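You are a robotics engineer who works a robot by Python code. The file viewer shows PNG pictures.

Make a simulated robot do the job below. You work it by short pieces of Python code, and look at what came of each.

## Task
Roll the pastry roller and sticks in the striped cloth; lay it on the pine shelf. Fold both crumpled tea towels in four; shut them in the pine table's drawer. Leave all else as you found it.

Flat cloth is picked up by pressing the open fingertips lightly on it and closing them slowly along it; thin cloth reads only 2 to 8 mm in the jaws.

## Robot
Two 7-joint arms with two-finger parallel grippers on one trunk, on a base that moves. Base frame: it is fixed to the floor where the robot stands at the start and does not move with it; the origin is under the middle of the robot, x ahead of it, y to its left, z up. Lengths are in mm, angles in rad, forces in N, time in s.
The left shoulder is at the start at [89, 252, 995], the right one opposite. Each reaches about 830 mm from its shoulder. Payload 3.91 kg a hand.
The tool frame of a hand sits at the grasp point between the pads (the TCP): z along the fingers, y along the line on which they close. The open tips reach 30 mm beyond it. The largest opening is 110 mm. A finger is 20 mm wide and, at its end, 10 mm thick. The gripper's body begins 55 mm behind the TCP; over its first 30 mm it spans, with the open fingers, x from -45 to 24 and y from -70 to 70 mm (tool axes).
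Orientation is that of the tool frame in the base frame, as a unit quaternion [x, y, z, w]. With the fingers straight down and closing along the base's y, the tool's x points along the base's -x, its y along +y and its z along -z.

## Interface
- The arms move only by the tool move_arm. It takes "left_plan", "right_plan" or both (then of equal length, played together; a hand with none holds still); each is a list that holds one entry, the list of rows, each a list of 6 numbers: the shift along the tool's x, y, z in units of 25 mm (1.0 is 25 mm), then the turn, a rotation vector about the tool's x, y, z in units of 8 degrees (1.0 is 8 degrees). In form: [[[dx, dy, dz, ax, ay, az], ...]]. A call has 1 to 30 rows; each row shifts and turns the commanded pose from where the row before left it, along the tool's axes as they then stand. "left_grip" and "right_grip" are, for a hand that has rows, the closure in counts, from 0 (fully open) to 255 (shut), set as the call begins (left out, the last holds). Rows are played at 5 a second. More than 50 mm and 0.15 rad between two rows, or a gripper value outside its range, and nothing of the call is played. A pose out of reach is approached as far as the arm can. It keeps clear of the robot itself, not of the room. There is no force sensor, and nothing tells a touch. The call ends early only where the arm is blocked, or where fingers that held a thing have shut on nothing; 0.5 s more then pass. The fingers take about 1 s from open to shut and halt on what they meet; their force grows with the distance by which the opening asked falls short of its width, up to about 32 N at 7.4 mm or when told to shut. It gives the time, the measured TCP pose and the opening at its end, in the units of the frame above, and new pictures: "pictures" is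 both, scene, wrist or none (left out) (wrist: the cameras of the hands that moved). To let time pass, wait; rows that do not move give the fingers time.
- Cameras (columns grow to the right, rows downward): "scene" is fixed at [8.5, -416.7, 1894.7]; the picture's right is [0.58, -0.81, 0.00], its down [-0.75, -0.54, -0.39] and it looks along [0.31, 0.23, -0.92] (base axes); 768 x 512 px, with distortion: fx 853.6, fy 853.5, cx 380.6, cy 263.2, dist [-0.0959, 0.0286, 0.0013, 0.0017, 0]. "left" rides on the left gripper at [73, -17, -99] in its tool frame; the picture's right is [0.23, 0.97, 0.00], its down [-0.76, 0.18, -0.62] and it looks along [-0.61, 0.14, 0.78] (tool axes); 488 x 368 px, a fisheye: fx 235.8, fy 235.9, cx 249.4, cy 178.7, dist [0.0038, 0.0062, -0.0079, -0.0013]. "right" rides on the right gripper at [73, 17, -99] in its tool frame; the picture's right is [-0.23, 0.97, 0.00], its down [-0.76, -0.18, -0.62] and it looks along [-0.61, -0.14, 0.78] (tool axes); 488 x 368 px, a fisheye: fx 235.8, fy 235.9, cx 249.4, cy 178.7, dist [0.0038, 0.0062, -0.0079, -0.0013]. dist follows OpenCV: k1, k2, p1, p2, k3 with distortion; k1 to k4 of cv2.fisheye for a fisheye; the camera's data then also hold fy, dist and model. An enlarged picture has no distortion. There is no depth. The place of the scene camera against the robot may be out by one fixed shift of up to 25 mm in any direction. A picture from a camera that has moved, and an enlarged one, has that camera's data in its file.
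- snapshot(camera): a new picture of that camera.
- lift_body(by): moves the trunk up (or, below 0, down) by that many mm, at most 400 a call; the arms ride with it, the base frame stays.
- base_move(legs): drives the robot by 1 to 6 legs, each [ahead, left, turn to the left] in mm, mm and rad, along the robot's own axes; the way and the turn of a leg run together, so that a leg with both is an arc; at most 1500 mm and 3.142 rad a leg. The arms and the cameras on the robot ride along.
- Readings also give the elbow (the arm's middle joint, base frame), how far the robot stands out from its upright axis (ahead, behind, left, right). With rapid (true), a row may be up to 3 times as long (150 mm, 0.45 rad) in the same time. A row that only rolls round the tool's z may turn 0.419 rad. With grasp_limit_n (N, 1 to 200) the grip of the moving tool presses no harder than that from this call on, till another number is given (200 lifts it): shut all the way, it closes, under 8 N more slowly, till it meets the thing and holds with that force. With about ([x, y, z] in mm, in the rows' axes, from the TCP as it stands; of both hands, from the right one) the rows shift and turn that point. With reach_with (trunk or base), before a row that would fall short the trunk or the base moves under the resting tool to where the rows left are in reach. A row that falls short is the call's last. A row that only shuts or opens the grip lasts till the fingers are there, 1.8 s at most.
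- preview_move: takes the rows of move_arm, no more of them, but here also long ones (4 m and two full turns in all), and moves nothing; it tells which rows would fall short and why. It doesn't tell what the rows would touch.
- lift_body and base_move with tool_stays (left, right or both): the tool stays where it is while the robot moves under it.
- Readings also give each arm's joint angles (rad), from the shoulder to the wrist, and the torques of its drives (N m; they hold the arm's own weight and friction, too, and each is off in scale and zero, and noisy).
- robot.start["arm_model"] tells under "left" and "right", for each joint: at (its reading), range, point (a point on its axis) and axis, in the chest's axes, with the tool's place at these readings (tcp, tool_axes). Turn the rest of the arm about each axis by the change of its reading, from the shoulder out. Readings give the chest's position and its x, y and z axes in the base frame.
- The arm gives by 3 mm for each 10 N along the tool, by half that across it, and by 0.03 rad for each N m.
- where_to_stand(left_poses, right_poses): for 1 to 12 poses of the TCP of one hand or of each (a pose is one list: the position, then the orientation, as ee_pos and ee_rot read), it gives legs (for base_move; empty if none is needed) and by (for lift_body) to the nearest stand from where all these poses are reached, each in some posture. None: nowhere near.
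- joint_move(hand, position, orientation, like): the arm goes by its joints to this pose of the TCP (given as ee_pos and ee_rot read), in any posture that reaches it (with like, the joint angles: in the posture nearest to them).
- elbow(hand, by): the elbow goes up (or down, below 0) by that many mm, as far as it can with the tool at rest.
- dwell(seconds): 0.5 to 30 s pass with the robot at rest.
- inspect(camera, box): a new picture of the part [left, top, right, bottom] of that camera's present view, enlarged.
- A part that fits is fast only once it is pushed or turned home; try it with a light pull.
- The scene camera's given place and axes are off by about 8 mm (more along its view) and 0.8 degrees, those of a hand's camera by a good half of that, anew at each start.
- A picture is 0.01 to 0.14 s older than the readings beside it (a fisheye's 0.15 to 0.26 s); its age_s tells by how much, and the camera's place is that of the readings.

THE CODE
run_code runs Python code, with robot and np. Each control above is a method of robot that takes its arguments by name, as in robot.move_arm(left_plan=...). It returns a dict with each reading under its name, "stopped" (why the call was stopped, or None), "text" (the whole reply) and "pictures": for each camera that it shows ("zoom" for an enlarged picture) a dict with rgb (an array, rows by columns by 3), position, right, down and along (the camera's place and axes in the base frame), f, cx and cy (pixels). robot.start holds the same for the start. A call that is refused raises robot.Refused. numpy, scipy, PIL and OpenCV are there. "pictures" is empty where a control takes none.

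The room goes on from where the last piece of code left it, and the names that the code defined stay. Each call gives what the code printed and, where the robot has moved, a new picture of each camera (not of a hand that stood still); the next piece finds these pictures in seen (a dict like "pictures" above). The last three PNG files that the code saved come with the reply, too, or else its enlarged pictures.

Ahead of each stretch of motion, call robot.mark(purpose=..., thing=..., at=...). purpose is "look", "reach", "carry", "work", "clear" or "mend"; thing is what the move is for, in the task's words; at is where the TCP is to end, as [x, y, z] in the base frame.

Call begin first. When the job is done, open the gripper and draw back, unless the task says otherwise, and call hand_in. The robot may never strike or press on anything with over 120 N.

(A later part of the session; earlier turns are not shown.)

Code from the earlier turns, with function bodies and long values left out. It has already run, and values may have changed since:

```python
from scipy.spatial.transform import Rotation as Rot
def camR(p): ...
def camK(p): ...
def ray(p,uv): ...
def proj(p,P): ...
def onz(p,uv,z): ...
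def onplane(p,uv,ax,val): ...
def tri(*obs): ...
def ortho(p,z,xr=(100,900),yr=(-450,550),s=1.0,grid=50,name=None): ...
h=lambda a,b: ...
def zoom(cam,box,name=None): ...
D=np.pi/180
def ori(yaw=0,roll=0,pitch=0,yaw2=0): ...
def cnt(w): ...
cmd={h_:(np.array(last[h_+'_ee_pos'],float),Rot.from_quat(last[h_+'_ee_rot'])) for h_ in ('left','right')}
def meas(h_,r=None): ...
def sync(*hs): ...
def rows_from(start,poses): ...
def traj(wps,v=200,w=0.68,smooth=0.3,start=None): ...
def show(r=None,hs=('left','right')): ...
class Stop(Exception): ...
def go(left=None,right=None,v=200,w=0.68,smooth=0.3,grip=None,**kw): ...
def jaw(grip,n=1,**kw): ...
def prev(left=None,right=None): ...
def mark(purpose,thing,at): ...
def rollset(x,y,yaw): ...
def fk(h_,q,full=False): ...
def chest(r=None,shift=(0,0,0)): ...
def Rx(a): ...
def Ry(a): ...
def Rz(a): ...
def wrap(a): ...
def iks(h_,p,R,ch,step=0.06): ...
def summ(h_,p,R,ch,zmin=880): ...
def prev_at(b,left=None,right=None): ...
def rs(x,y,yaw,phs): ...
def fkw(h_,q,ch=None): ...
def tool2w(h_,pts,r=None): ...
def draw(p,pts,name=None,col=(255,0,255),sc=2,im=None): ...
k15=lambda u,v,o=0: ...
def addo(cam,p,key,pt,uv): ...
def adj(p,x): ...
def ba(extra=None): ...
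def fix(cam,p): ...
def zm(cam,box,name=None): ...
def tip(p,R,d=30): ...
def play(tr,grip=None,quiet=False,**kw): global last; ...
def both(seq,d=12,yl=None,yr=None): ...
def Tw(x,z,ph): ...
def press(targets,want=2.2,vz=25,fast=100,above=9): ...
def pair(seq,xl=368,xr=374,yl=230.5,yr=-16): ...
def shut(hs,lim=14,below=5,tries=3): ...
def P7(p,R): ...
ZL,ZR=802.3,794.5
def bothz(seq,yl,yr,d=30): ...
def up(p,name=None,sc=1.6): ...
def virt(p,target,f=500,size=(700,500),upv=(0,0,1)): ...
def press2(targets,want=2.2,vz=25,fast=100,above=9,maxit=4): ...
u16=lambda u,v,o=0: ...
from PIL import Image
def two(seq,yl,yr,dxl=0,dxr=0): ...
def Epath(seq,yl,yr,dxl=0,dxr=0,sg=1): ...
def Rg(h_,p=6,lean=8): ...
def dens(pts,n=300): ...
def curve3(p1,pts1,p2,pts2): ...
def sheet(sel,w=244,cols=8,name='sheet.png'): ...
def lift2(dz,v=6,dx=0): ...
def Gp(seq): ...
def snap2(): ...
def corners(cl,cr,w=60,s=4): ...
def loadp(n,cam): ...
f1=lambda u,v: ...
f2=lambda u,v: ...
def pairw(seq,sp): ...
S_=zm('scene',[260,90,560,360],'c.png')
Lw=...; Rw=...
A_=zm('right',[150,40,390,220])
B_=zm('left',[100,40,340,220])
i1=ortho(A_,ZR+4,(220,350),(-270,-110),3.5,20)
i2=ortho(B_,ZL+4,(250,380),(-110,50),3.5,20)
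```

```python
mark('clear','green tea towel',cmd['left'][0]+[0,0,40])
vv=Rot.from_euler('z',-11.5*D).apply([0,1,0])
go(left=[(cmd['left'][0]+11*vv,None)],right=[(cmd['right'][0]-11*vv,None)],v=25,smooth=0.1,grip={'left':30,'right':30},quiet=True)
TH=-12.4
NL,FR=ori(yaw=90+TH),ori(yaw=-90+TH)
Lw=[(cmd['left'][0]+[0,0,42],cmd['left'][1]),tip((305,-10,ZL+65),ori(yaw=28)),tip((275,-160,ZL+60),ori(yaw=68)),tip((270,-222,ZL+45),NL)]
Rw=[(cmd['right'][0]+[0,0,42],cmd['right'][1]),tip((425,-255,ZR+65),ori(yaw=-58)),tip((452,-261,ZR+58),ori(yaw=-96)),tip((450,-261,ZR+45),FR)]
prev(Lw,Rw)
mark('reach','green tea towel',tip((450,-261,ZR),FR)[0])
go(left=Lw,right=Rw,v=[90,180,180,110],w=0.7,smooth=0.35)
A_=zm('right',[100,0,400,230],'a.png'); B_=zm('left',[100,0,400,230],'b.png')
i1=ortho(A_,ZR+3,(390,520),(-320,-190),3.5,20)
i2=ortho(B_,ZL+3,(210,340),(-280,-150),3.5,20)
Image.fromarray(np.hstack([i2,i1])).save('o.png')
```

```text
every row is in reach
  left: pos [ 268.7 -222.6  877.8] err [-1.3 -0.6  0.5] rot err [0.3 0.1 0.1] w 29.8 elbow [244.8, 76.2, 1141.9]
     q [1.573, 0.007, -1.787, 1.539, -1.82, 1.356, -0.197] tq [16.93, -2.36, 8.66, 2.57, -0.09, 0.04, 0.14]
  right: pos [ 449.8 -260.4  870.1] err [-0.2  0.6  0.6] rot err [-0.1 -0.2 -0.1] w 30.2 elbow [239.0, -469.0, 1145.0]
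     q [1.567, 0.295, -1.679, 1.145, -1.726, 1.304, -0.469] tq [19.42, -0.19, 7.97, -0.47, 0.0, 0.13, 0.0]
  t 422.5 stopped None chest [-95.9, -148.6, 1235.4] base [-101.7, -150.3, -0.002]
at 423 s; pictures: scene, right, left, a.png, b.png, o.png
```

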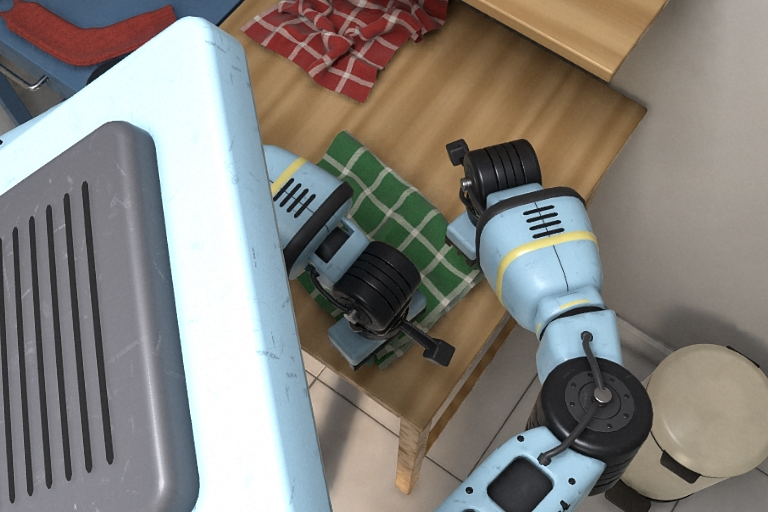

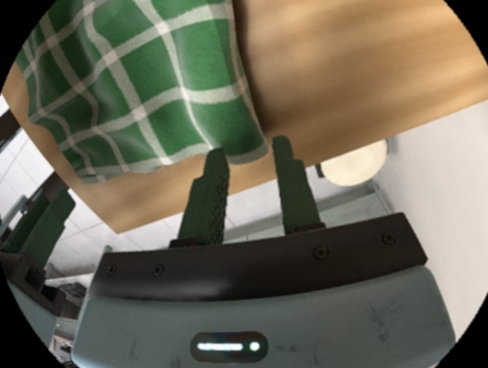

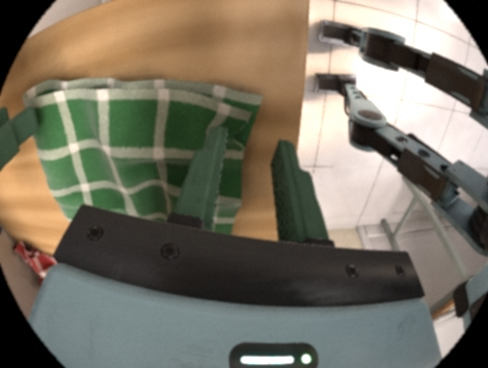

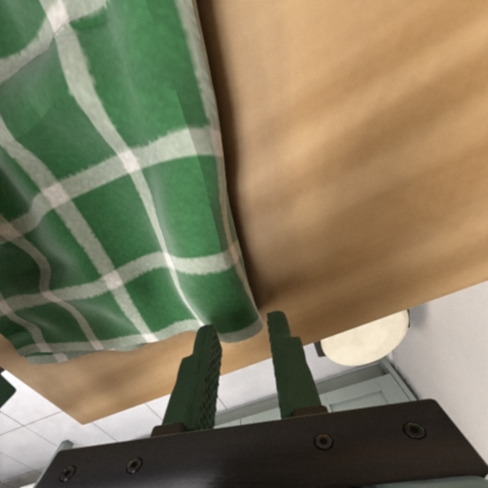

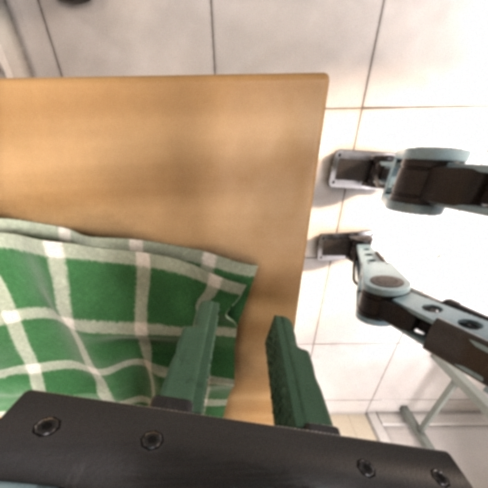

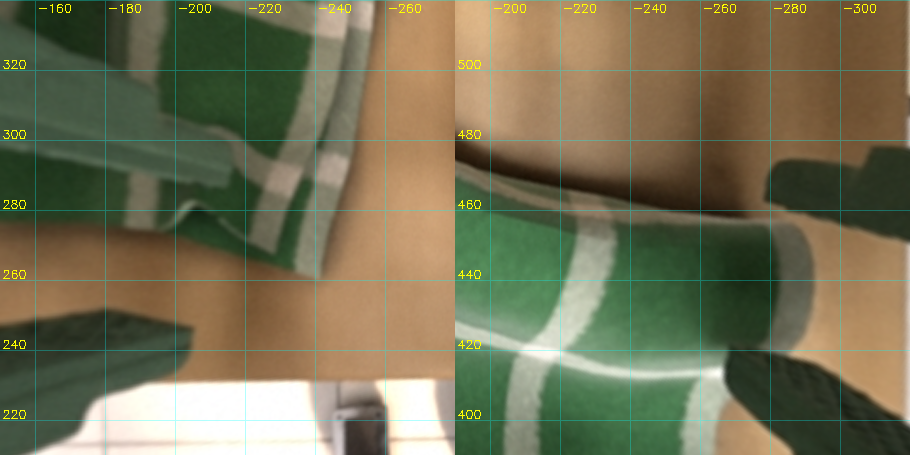

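```python
import dis
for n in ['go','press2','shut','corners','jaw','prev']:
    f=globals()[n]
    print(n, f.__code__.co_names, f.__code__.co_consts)
from PIL import Image
S=robot.snapshot(camera='scene')['pictures']['scene']
Image.fromarray(S['rgb']).save('s.png')
pl=robot.snapshot(camera='left')['pictures']['left']
pr=robot.snapshot(camera='right')['pictures']['right']
Image.fromarray(pl['rgb']).resize((976,736),Image.LANCZOS).save('l.png')
Image.fromarray(pr['rgb']).resize((976,736),Image.LANCZOS).save('r.png')
print(ZL,ZR)
```

```text
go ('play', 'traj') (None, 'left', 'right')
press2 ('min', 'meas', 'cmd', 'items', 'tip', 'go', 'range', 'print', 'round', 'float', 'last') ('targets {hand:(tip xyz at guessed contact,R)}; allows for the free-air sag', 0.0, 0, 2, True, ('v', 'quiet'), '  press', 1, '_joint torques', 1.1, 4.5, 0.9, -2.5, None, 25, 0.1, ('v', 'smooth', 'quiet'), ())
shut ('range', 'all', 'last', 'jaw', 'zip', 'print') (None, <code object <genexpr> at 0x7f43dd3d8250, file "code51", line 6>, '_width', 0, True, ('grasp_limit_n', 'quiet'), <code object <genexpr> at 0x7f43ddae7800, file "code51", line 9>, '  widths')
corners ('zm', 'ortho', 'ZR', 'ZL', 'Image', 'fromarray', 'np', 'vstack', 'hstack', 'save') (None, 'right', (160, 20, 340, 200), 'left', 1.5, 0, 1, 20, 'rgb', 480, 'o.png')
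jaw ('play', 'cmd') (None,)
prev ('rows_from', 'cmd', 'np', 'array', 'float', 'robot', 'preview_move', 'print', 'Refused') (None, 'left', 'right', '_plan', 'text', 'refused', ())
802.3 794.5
at 423 s; pictures: s.png, l.png, r.png
```

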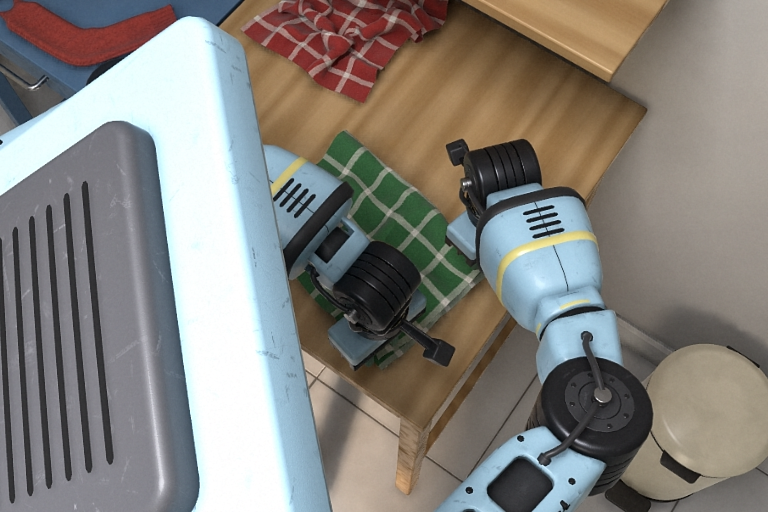

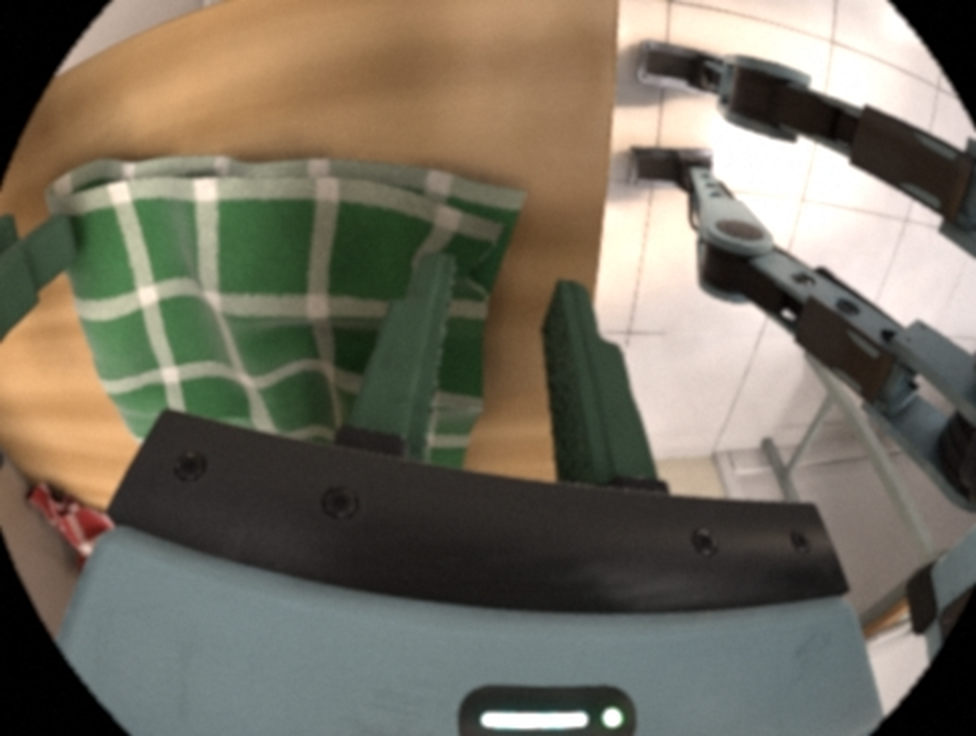

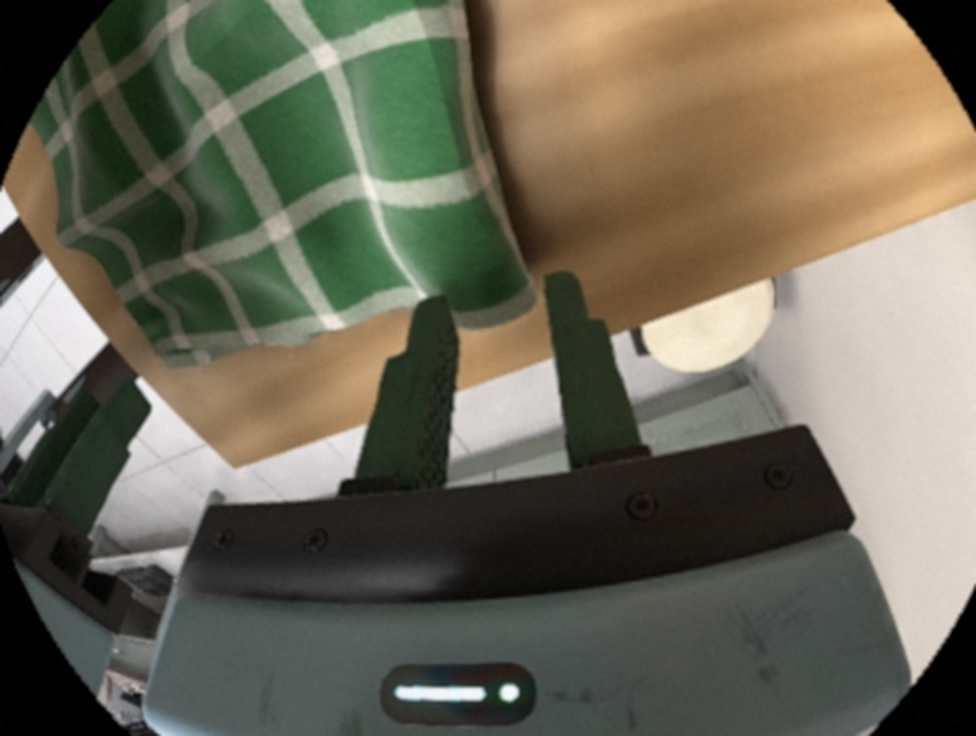

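```python
corners((275,-225),(445,-262),w=70,s=4)
```

```text
Traceback (most recent call last):
  File "code179", line 1, in <module>
    corners((275,-225),(445,-262),w=70,s=4)
    ~~~~~~~^^^^^^^^^^^^^^^^^^^^^^^^^^^^^^^^
  File "code159", line 9, in corners
    Image.fromarray(np.vstack([np.hstack([i2,i1]),np.hstack([B['rgb'][:480,:480],A['rgb'][:480,:480]])])).save('o.png'); return A,B
                    ~~~~~~~~~^^^^^^^^^^^^^^^^^^^^^^^^^^^^^^^^^^^^^^^^^^^^^^^^^^^^^^^^^^^^^^^^^^^^^^^^^^^
ValueError: all the input array dimensions except for the concatenation axis must match exactly, but along dimension 1, the array at index 0 has size 1120 and the array at index 1 has size 960
at 423 s; pictures: 629_zoom.png, 630_zoom.png
```

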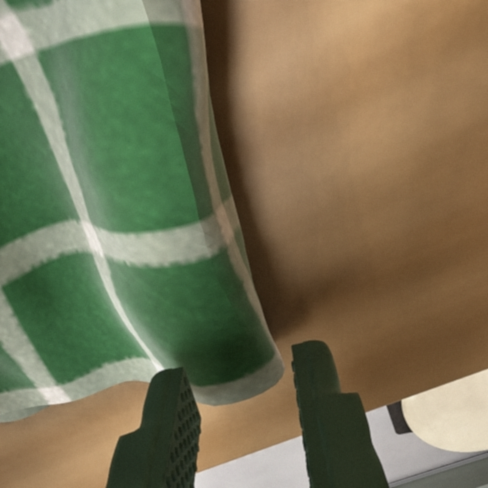

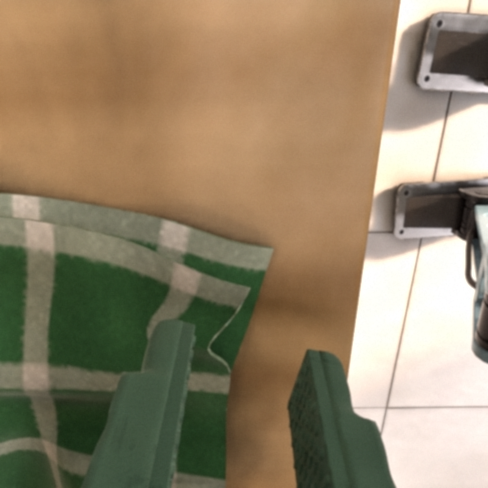

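```python
A,B=corners((280,-225),(440,-262))
```

```text
at 423 s; pictures: o.png
```

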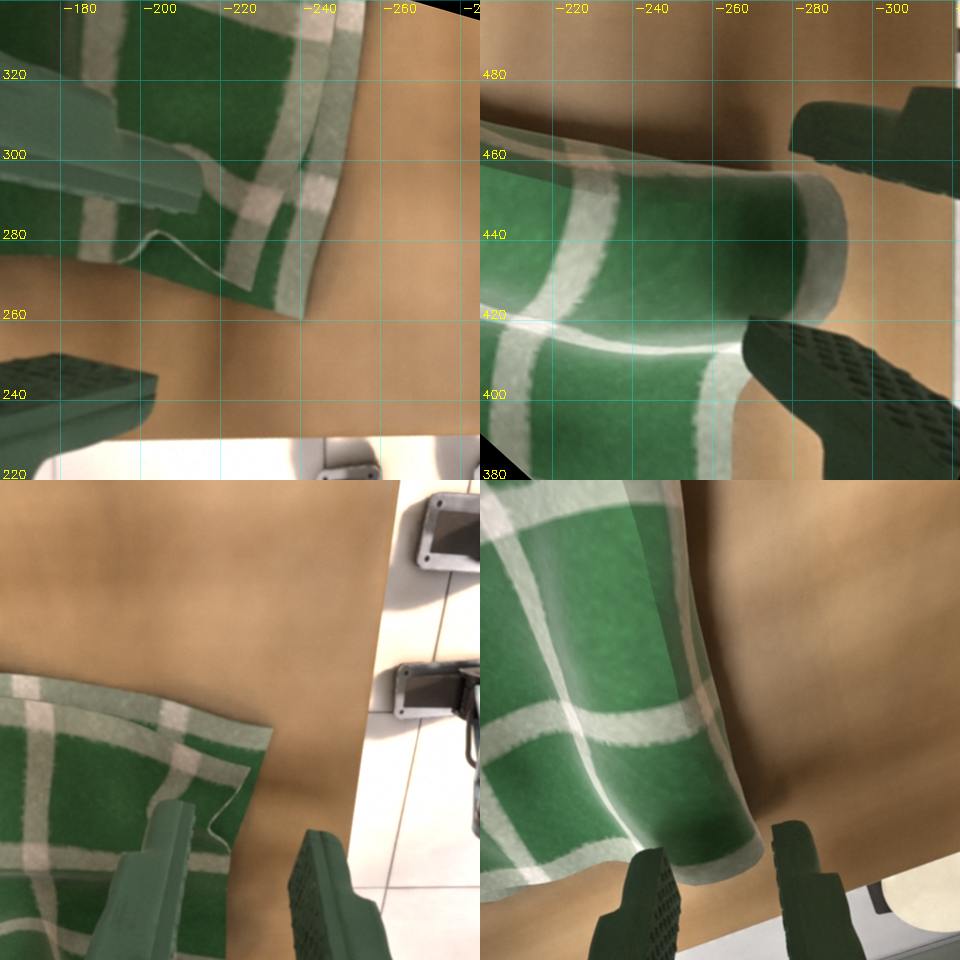

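```python
import linecache
def src(f):
    c=f.__code__; L=linecache.getlines(c.co_filename)
    if not L: return '?? '+f.__name__+' '+c.co_filename
    n=max(l for _,_,l in c.co_lines() if l)
    return ''.join(L[c.co_firstlineno-1:n])
for n in ['ori','tip','traj','rows_from','play','go','jaw','shut','press2','prev','mark','sync','meas','show','pairw','corners','zm','ortho']:
    print(src(globals()[n]))
```

```text
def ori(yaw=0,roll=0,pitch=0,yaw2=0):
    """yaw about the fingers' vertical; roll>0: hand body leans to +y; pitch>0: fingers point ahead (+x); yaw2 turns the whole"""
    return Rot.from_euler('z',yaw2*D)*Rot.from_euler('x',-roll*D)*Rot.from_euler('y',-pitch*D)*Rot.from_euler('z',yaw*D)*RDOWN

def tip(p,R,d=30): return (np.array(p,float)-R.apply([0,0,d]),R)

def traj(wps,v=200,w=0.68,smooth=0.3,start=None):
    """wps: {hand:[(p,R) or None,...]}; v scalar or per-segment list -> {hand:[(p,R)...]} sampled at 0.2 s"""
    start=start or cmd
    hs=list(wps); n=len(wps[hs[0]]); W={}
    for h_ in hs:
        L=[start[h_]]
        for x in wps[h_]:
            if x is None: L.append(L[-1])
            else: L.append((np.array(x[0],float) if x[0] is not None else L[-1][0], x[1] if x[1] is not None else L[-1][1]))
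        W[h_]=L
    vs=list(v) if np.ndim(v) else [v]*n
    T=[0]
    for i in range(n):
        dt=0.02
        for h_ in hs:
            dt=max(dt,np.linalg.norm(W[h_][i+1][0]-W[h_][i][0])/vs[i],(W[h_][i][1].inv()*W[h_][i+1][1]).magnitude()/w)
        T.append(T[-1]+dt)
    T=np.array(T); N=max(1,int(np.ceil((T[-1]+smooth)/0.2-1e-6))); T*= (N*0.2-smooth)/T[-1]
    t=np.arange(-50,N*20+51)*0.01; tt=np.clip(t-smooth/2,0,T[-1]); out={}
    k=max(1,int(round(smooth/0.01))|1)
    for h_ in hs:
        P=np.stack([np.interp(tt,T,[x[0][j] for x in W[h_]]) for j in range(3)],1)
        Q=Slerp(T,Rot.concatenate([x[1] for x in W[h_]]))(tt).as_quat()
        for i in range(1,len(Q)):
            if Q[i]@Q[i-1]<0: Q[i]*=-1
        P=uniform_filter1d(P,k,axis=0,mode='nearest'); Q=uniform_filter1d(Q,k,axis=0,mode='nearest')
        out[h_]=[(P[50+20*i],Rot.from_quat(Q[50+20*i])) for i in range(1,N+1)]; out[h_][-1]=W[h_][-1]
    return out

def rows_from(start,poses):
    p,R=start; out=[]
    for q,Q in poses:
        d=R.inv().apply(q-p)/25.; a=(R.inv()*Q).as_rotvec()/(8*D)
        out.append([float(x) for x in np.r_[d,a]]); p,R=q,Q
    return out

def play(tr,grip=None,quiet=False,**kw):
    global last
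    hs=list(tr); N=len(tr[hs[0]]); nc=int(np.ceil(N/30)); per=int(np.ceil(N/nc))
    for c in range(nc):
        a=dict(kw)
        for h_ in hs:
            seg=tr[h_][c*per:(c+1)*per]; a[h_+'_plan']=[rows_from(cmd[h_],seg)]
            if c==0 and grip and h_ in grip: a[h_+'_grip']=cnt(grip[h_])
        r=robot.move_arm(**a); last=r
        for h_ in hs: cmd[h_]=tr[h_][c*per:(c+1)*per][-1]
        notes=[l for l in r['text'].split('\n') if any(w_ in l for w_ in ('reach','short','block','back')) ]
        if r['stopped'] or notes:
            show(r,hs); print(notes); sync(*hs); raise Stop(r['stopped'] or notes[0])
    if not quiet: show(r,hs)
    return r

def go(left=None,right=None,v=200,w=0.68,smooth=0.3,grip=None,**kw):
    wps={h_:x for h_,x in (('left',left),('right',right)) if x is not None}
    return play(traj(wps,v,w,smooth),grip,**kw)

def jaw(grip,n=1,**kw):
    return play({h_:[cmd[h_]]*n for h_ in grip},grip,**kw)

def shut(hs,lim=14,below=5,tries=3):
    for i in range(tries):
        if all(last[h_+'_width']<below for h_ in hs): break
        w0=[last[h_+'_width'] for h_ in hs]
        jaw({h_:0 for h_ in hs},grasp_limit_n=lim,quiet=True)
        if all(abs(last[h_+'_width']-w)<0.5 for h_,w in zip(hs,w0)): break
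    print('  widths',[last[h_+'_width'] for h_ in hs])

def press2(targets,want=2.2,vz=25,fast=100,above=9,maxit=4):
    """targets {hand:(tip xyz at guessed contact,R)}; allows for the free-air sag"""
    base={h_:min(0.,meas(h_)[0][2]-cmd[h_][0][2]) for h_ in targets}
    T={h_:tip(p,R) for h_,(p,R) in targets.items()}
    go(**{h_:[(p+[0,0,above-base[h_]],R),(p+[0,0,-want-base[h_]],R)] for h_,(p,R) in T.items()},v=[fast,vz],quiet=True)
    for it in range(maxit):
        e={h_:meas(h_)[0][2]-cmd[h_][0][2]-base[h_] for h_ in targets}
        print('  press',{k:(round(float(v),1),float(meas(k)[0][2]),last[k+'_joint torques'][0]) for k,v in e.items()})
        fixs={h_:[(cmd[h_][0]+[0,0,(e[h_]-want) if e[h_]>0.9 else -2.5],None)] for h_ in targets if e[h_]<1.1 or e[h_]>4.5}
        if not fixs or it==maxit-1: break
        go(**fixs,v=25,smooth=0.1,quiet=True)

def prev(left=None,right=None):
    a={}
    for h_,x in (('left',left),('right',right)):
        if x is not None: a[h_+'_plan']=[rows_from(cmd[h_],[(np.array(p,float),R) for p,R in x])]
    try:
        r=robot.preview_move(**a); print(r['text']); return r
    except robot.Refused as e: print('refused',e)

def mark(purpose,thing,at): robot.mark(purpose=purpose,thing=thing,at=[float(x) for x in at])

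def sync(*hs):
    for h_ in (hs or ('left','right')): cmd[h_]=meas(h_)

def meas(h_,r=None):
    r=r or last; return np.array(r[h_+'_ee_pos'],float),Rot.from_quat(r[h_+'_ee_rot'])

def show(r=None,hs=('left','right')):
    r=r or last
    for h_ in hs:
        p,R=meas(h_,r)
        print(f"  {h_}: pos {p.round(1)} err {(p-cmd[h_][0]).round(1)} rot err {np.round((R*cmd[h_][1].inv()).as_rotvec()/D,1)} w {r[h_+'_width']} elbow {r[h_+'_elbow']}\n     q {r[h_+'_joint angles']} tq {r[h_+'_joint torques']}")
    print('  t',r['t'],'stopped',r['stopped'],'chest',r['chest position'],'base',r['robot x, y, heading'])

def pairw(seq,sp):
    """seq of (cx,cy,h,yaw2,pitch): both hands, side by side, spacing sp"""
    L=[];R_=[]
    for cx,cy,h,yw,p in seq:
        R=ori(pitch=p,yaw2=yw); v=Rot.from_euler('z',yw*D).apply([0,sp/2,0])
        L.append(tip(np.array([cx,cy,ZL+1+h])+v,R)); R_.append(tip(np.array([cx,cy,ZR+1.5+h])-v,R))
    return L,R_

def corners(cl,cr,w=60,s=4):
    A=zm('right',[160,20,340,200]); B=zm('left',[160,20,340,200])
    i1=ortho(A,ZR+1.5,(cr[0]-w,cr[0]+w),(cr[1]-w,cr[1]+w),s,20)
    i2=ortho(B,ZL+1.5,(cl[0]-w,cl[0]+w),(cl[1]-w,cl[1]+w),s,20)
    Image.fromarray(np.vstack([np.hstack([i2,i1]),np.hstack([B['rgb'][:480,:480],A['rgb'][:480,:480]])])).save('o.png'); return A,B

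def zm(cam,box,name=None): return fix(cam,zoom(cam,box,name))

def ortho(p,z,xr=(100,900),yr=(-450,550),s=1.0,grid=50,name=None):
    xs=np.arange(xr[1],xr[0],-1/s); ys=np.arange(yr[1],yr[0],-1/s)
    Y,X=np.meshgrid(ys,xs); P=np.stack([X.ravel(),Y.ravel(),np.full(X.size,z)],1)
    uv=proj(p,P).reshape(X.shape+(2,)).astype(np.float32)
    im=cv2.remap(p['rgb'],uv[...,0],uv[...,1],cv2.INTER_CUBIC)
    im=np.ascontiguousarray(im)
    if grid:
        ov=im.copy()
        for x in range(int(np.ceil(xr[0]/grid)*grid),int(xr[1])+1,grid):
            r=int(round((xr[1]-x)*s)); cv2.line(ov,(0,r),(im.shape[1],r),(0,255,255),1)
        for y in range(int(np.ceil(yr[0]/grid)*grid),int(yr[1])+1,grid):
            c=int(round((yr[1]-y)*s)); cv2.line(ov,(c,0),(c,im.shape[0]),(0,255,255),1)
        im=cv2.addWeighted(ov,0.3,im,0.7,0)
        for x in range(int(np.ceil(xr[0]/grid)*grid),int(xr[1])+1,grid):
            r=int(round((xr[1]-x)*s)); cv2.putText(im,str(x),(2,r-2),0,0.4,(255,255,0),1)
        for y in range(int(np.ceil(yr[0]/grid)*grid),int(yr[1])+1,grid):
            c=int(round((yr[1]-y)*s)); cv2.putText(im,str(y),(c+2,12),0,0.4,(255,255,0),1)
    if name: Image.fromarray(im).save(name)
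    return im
at 423 s; pictures: none, as the robot has not moved
```

```python
def pairf(seq,sp,tilt=8,fl=(0,-180)):
    """seq of (cx,cy,h,yaw2,pitch): hands in line, right hand flipped, leaning apart by tilt"""
    L=[];R_=[]
    for cx,cy,h,yw,p in seq:
        v=Rot.from_euler('z',yw*D).apply([0,sp/2,0])
        zr=ZR+0.5+3.5*np.clip((530-(cx-v[0]))/265,0,1)
        L.append(tip(np.array([cx,cy,ZL+0.5+h])+v,ori(yaw=fl[0],roll=tilt,pitch=p,yaw2=yw)))
        R_.append(tip(np.array([cx,cy,zr+h])-v,ori(yaw=fl[1],roll=-tilt,pitch=p,yaw2=yw)))
    return L,R_
seq=[(373,-245,60,77.6,0),(385,-215,170,65,0),(400,-195,260,35,0),(410,-195,290,0,0),(330,-195,190,0,0),(255,-195,135,0,0),(330,-195,110,0,0),(400,-195,10,0,0)]
L,R_=pairf(seq,159)
prev(L,R_);
```

```text
every row is in reach
at 423 s; pictures: scene
```

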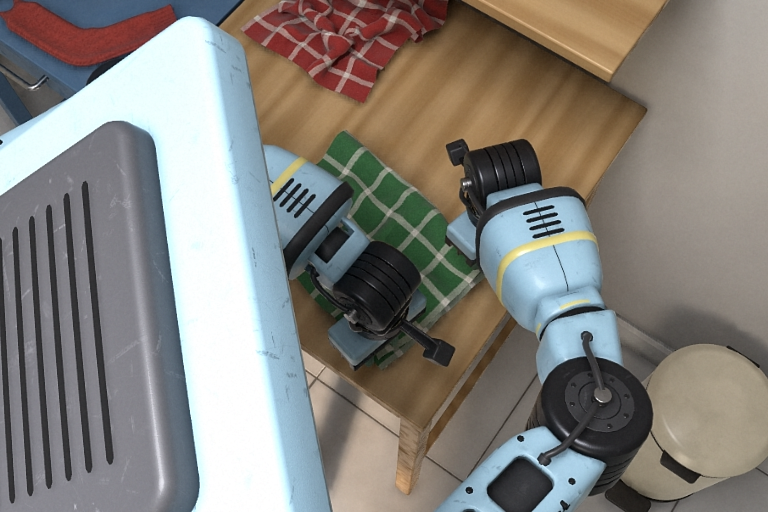

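```python
PL=np.array([285.7,-231,ZL+1.5]); PR=np.array([459,-266,ZR+2.5])
mark('reach','green tea towel, corners of the right edge',PL+[0,0,30])
press2({'left':(PL,NL),'right':(PR,FR)},want=2.8,above=22)
show()
A,B=corners((285,-225),(450,-262))
```

```text
press {'left': (2.4, 833.4, 15.53), 'right': (1.7, 825.9, 18.15)}
  left: pos [ 284.9 -231.6  833.4] err [-0.8 -0.6  2.4] rot err [ 0.2 -0.   0.1] w 29.8 elbow [235.0, 57.0, 1118.0]
     q [1.497, -0.049, -1.824, 1.365, -1.852, 1.286, -0.288] tq [15.53, -3.04, 7.24, 2.14, -0.06, -0.16, 0.11]
  right: pos [ 458.  -265.5  825.9] err [-1.   0.5  1.7] rot err [-0.1 -0.2 -0.1] w 30.2 elbow [235.0, -450.8, 1120.9]
     q [1.496, 0.237, -1.691, 0.988, -1.74, 1.234, -0.557] tq [18.15, -0.61, 6.69, -0.46, -0.01, 0.01, -0.06]
  t 424.4 stopped None chest [-96.5, -148.2, 1235.4] base [-101.7, -150.3, -0.002]
at 424 s; pictures: scene, right, left, o.png
```

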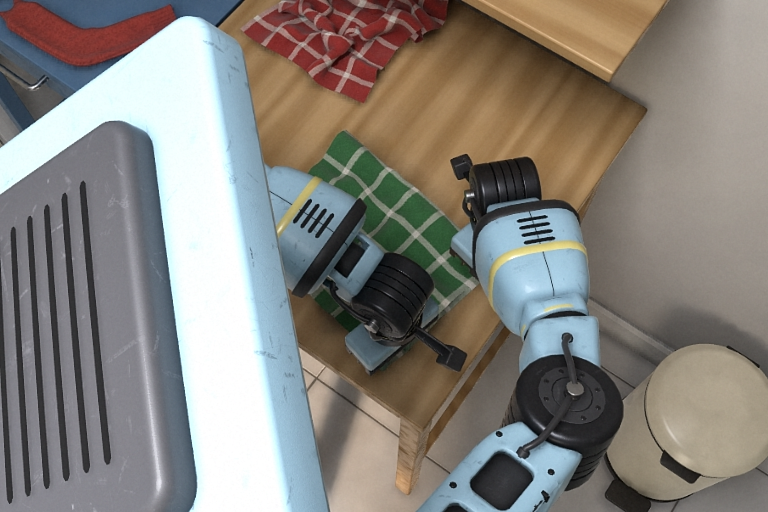

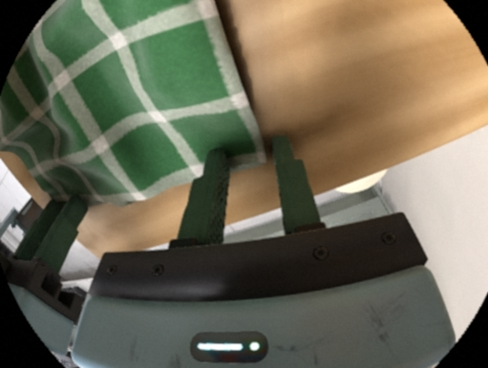

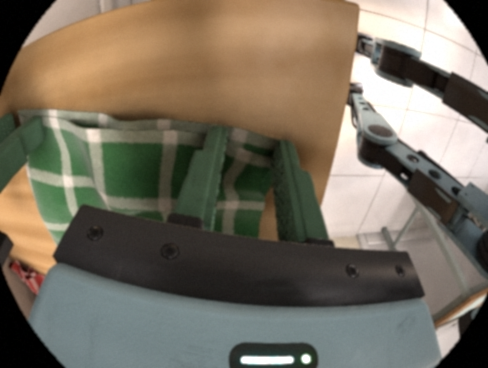

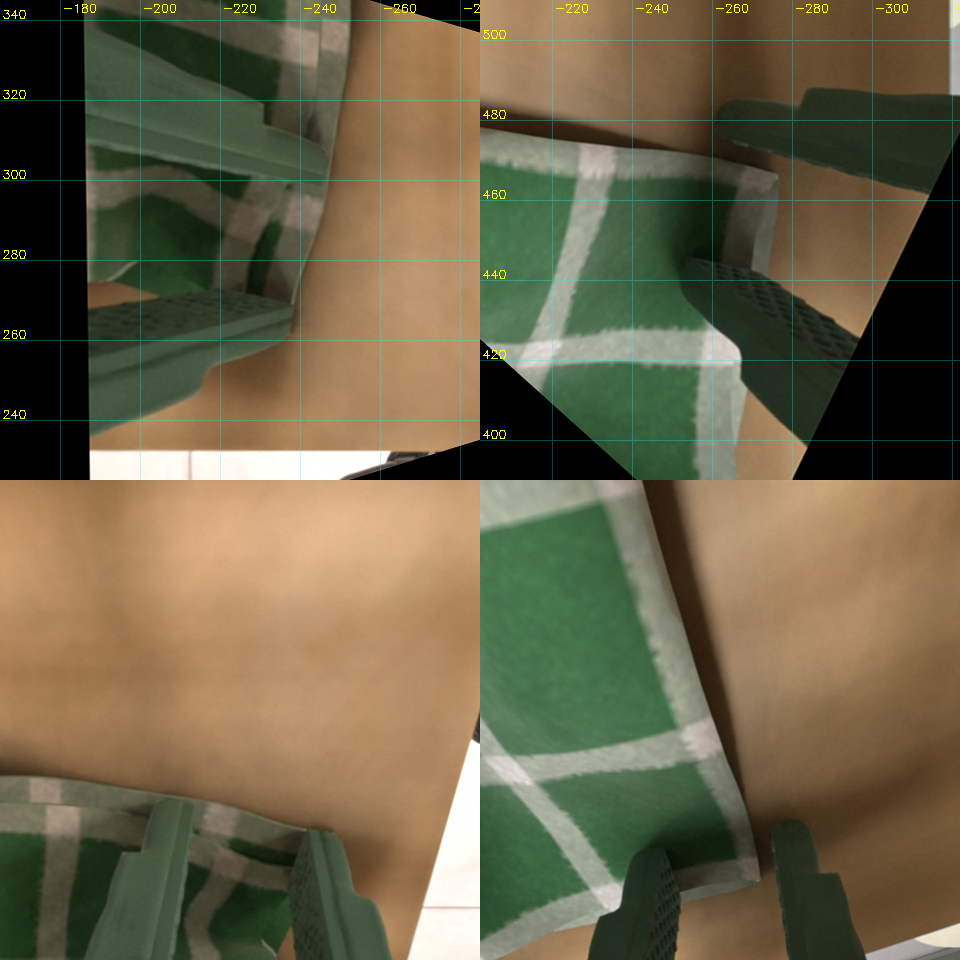

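```python
e=np.array([0.977,-0.215,0])
pl_,pr_=cmd['left'][0],cmd['right'][0]
go(left=[(pl_+10*e+[0,0,-0.2],None)],right=[(pr_-8*e+[0,0,-0.8],None)],v=13,grip={'left':0,'right':0},grasp_limit_n=10)
shut(('left','right'),14,6)
print(np.linalg.norm(cmd['left'][0][:2]-cmd['right'][0][:2]))
A,B=corners((290,-225),(445,-262))
```

```text
left: pos [ 293.5 -233.8  833.3] err [-2.  -0.7  2.5] rot err [0.  0.3 0.1] w 1.9 elbow [235.0, 53.9, 1118.2]
     q [1.497, -0.059, -1.817, 1.321, -1.836, 1.285, -0.326] tq [16.09, -2.75, 7.02, 1.42, -0.1, -0.17, 0.07]
  right: pos [ 451.1 -264.1  825.7] err [-0.1  0.2  2.3] rot err [ 0.1 -0.3  0.1] w 0.0 elbow [234.0, -456.0, 1120.9]
     q [1.496, 0.255, -1.695, 1.033, -1.749, 1.234, -0.529] tq [16.91, -0.29, 6.11, -0.43, 0.11, 0.13, -0.06]
  t 427.6 stopped None chest [-96.5, -148.3, 1235.3] base [-101.6, -150.3, -0.002]
  widths [1.9, 0.0]
158.79523511743045
at 428 s; pictures: scene, right, left, o.png
```

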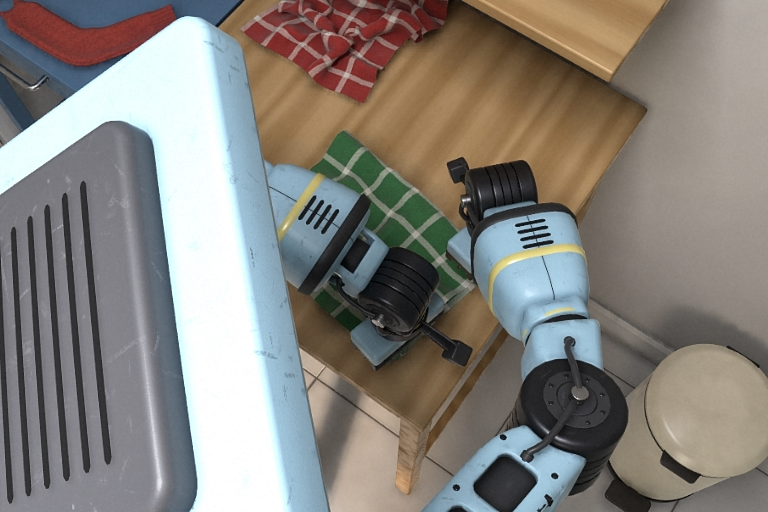

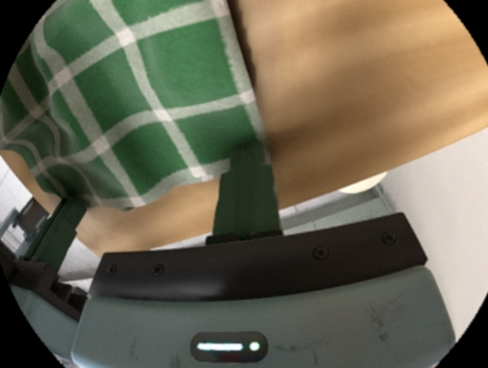

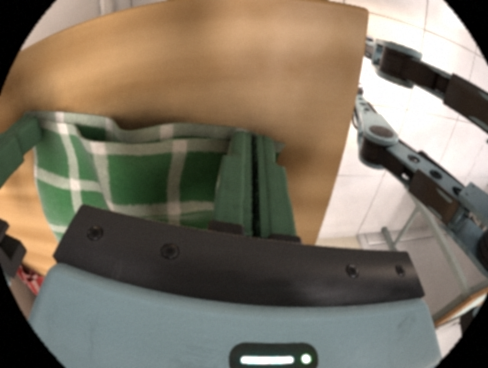

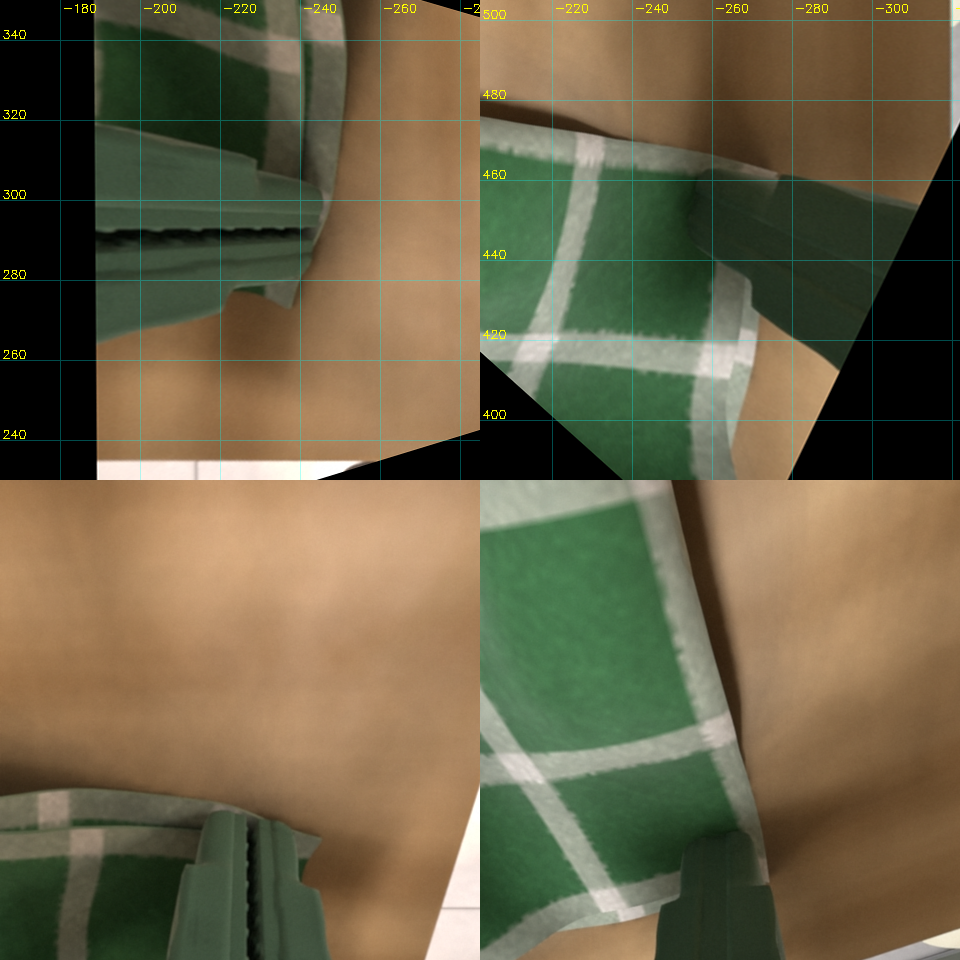

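```python
a=zm('left',[215,95,297,177]); b=zm('right',[205,110,287,192])
Image.fromarray(np.hstack([a['rgb'],b['rgb']])).save('o.png')
```

```text
at 428 s; pictures: o.png
```

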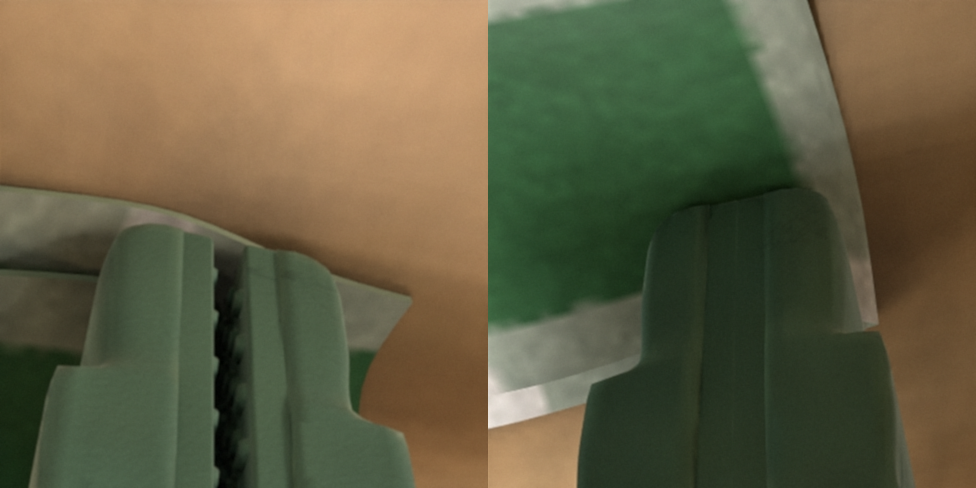

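```python
n_=np.array([0.215,0.977,0]); O=np.array([261,-241,0.])
LP=ori(yaw=0,roll=-1.7,yaw2=-12.4); RP=ori(yaw=-180,yaw2=-12.4)
pl2=O+16*e+29*n_; pr2=np.array([443.,-270,0])+31*n_
mark('mend','green tea towel, both layers of the right edge',pl2+[0,0,ZL+55])
go(left=[(cmd['left'][0]-10*e+[0,0,0.5],None)],v=16,grip={'left':30},quiet=True)
Lw=[(cmd['left'][0]+[0,0,20],None),tip(O+5*e+22*n_+[0,0,ZL+32],ori(yaw=40)),tip(pl2+[0,0,ZL+26],LP)]
Rw=[(cmd['right'][0]+[0,0,22],None),tip([460,-255,ZR+40],ori(yaw=-140)),tip(pr2+[0,0,ZR+36],RP)]
go(left=Lw[:1],right=Rw[:1],v=100,smooth=0.1,quiet=True)
go(left=Lw[1:],right=Rw[1:],v=150,grip={'left':40,'right':40})
A,B=corners((290,-215),(445,-245))
```

```text
left: pos [ 281.6 -216.8  859. ] err [-1.1  0.2  0.7] rot err [ 0.2  0.1 -0.2] w 39.9 elbow [248.0, 65.0, 1156.0]
     q [1.628, -0.028, -1.904, 1.468, -1.747, 1.26, -1.801] tq [16.88, -2.08, 8.54, 1.48, 0.06, 0.04, 0.12]
  right: pos [ 448.9 -239.2  861.6] err [-0.8  0.5  1.1] rot err [-0.  -0.2 -0.3] w 39.9 elbow [238.8, -451.2, 1132.0]
     q [1.529, 0.239, -1.634, 1.098, -1.773, 1.323, 1.112] tq [19.48, -0.3, 7.67, 0.11, -0.11, 0.01, -0.06]
  t 433.1 stopped None chest [-95.5, -148.6, 1235.3] base [-101.6, -150.3, -0.002]
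at 433 s; pictures: scene, right, left, o.png
```

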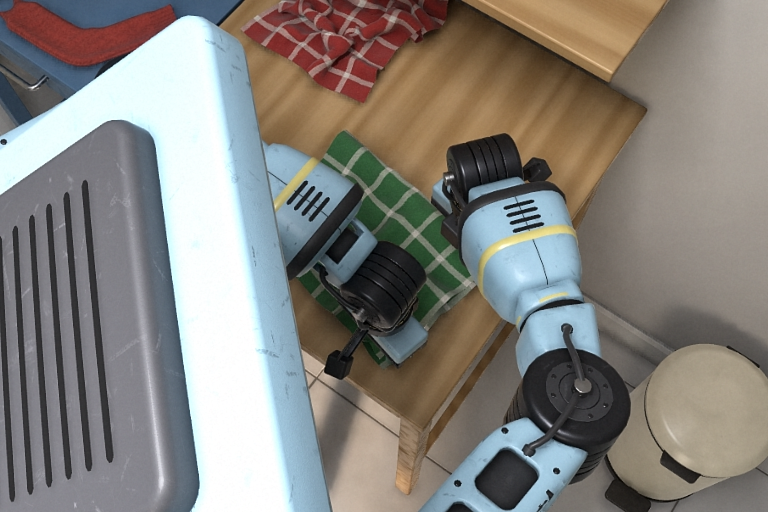

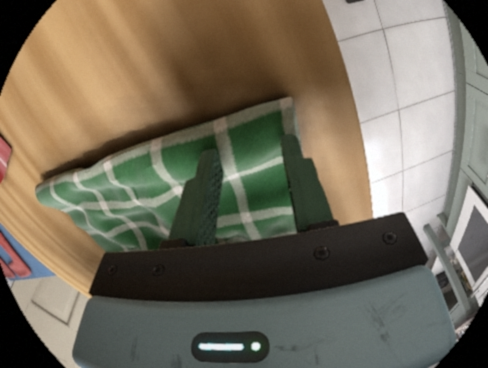

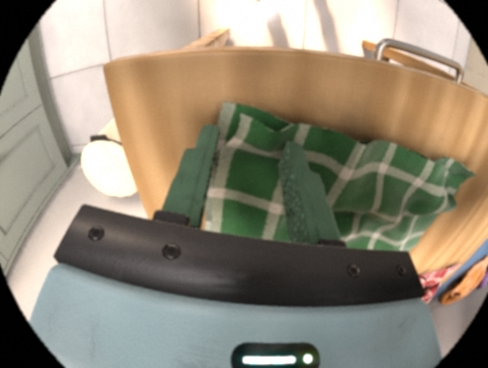

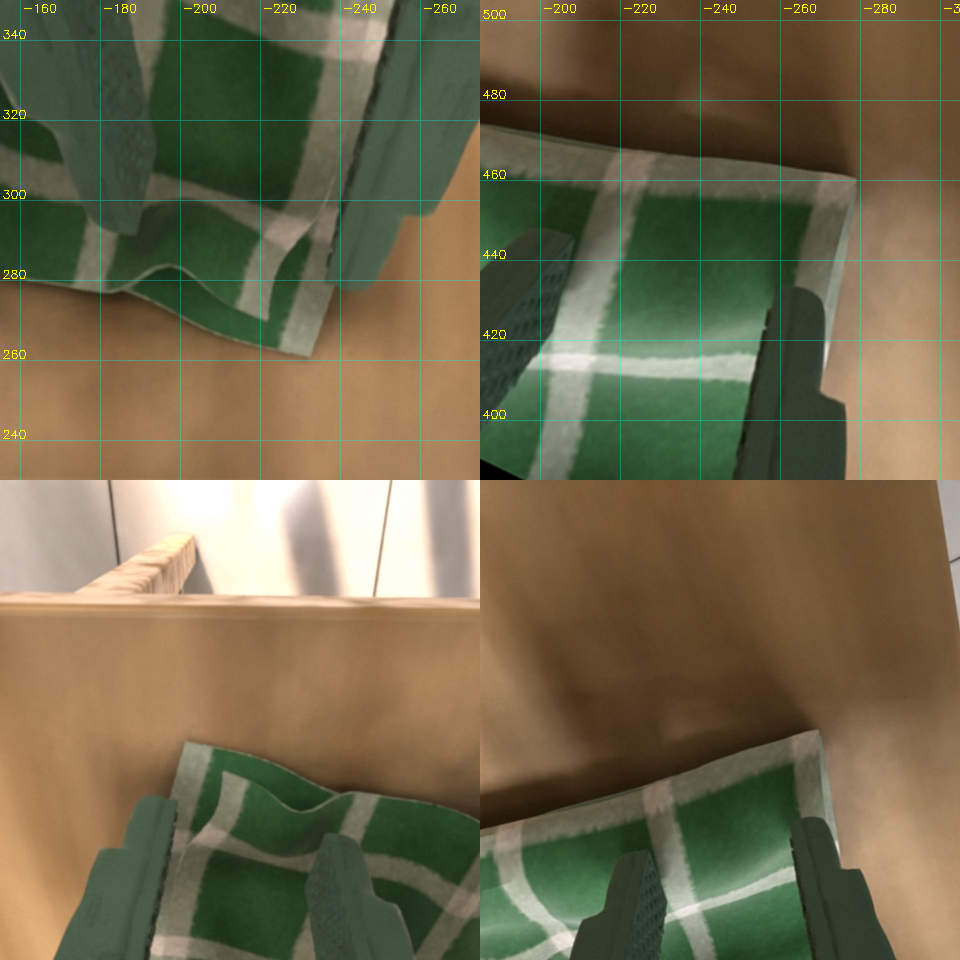

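```python
PL=np.array([279.8,-207.5,ZL+1.5]); PR=np.array([450,-238.5,ZR+2.5])
mark('reach','green tea towel, both layers of the right edge',PL+[0,0,30])
press2({'left':(PL,LP),'right':(PR,RP)},want=3.4,above=12)
A,B=corners((285,-210),(445,-245))
```

```text
press {'left': (2.6, 833.0, 15.12), 'right': (2.1, 825.7, 18.17)}
at 435 s; pictures: scene, right, left, o.png
```

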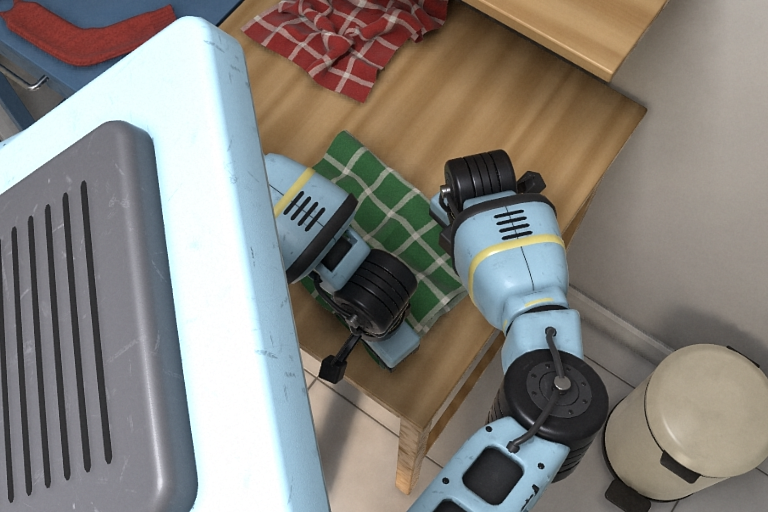

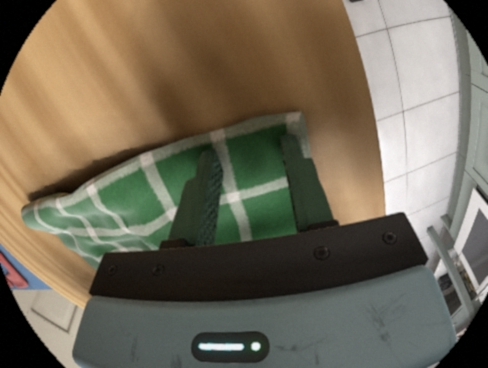

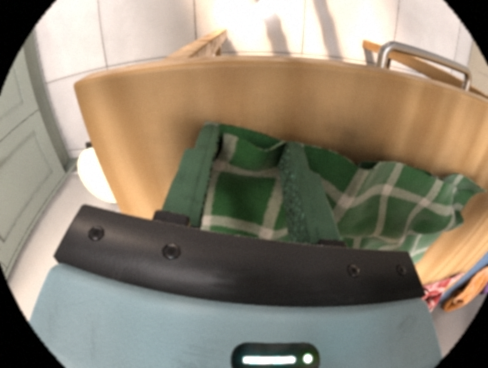

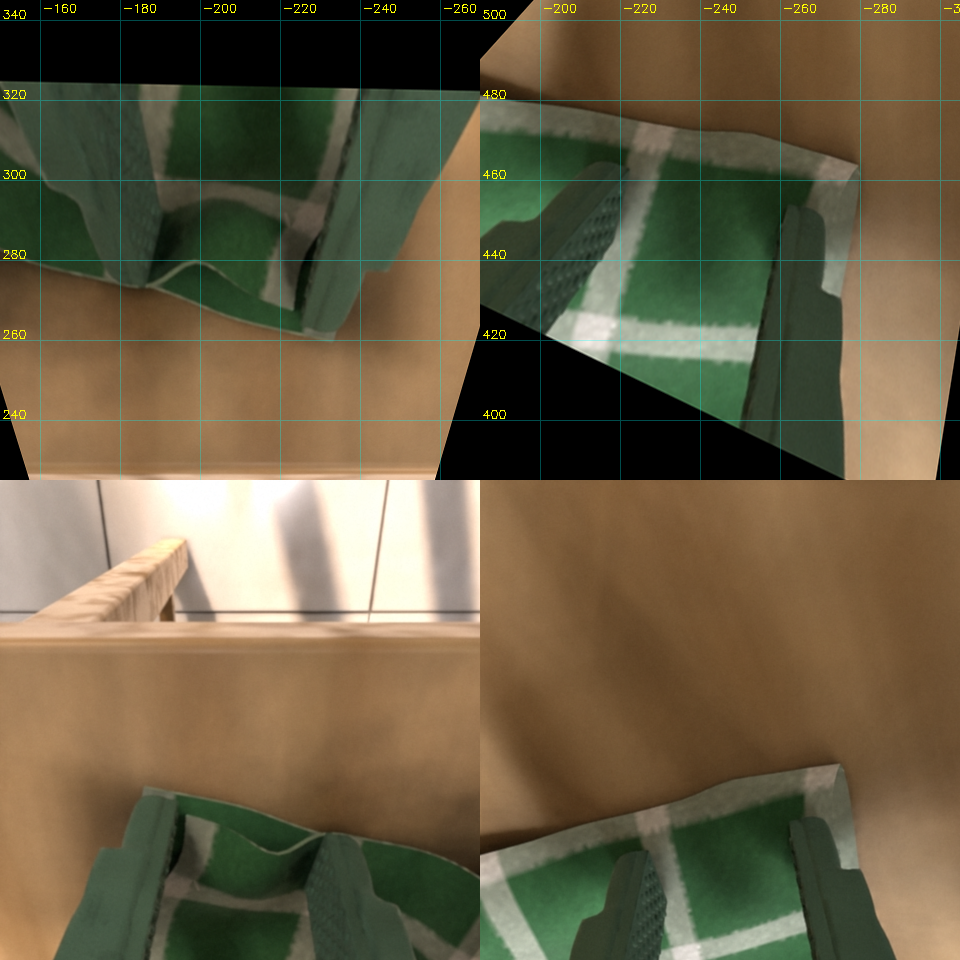

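```python
pl_,pr_=cmd['left'][0],cmd['right'][0]
go(left=[(pl_+16*n_+[0,0,-0.5],None)],right=[(pr_+16*n_+[0,0,-1.2],None)],v=18,grip={'left':0,'right':0},grasp_limit_n=10)
shut(('left','right'),14,7)
A,B=corners((285,-200),(450,-230))
```

```text
left: pos [ 281.6 -193.2  833. ] err [-1.4 -0.5  3.1] rot err [-0.  -0.3 -0. ] w 12.6 elbow [246.9, 83.0, 1143.9]
     q [1.597, 0.024, -1.944, 1.494, -1.798, 1.213, -1.798] tq [16.2, -2.2, 6.72, 2.09, -0.11, -0.19, 0.1]
  right: pos [ 452.8 -222.8  825.6] err [-0.6  0.1  3.2] rot err [-0.1  0.1  0.1] w 15.8 elbow [236.0, -417.9, 1113.1]
     q [1.471, 0.14, -1.644, 0.927, -1.784, 1.271, 1.045] tq [16.92, -1.21, 6.43, 0.04, 0.2, -0.21, -0.05]
  t 436.8 stopped None chest [-96.3, -148.5, 1235.2] base [-101.7, -150.2, -0.002]
  widths [11.1, 3.1]
at 438 s; pictures: scene, right, left, o.png
```

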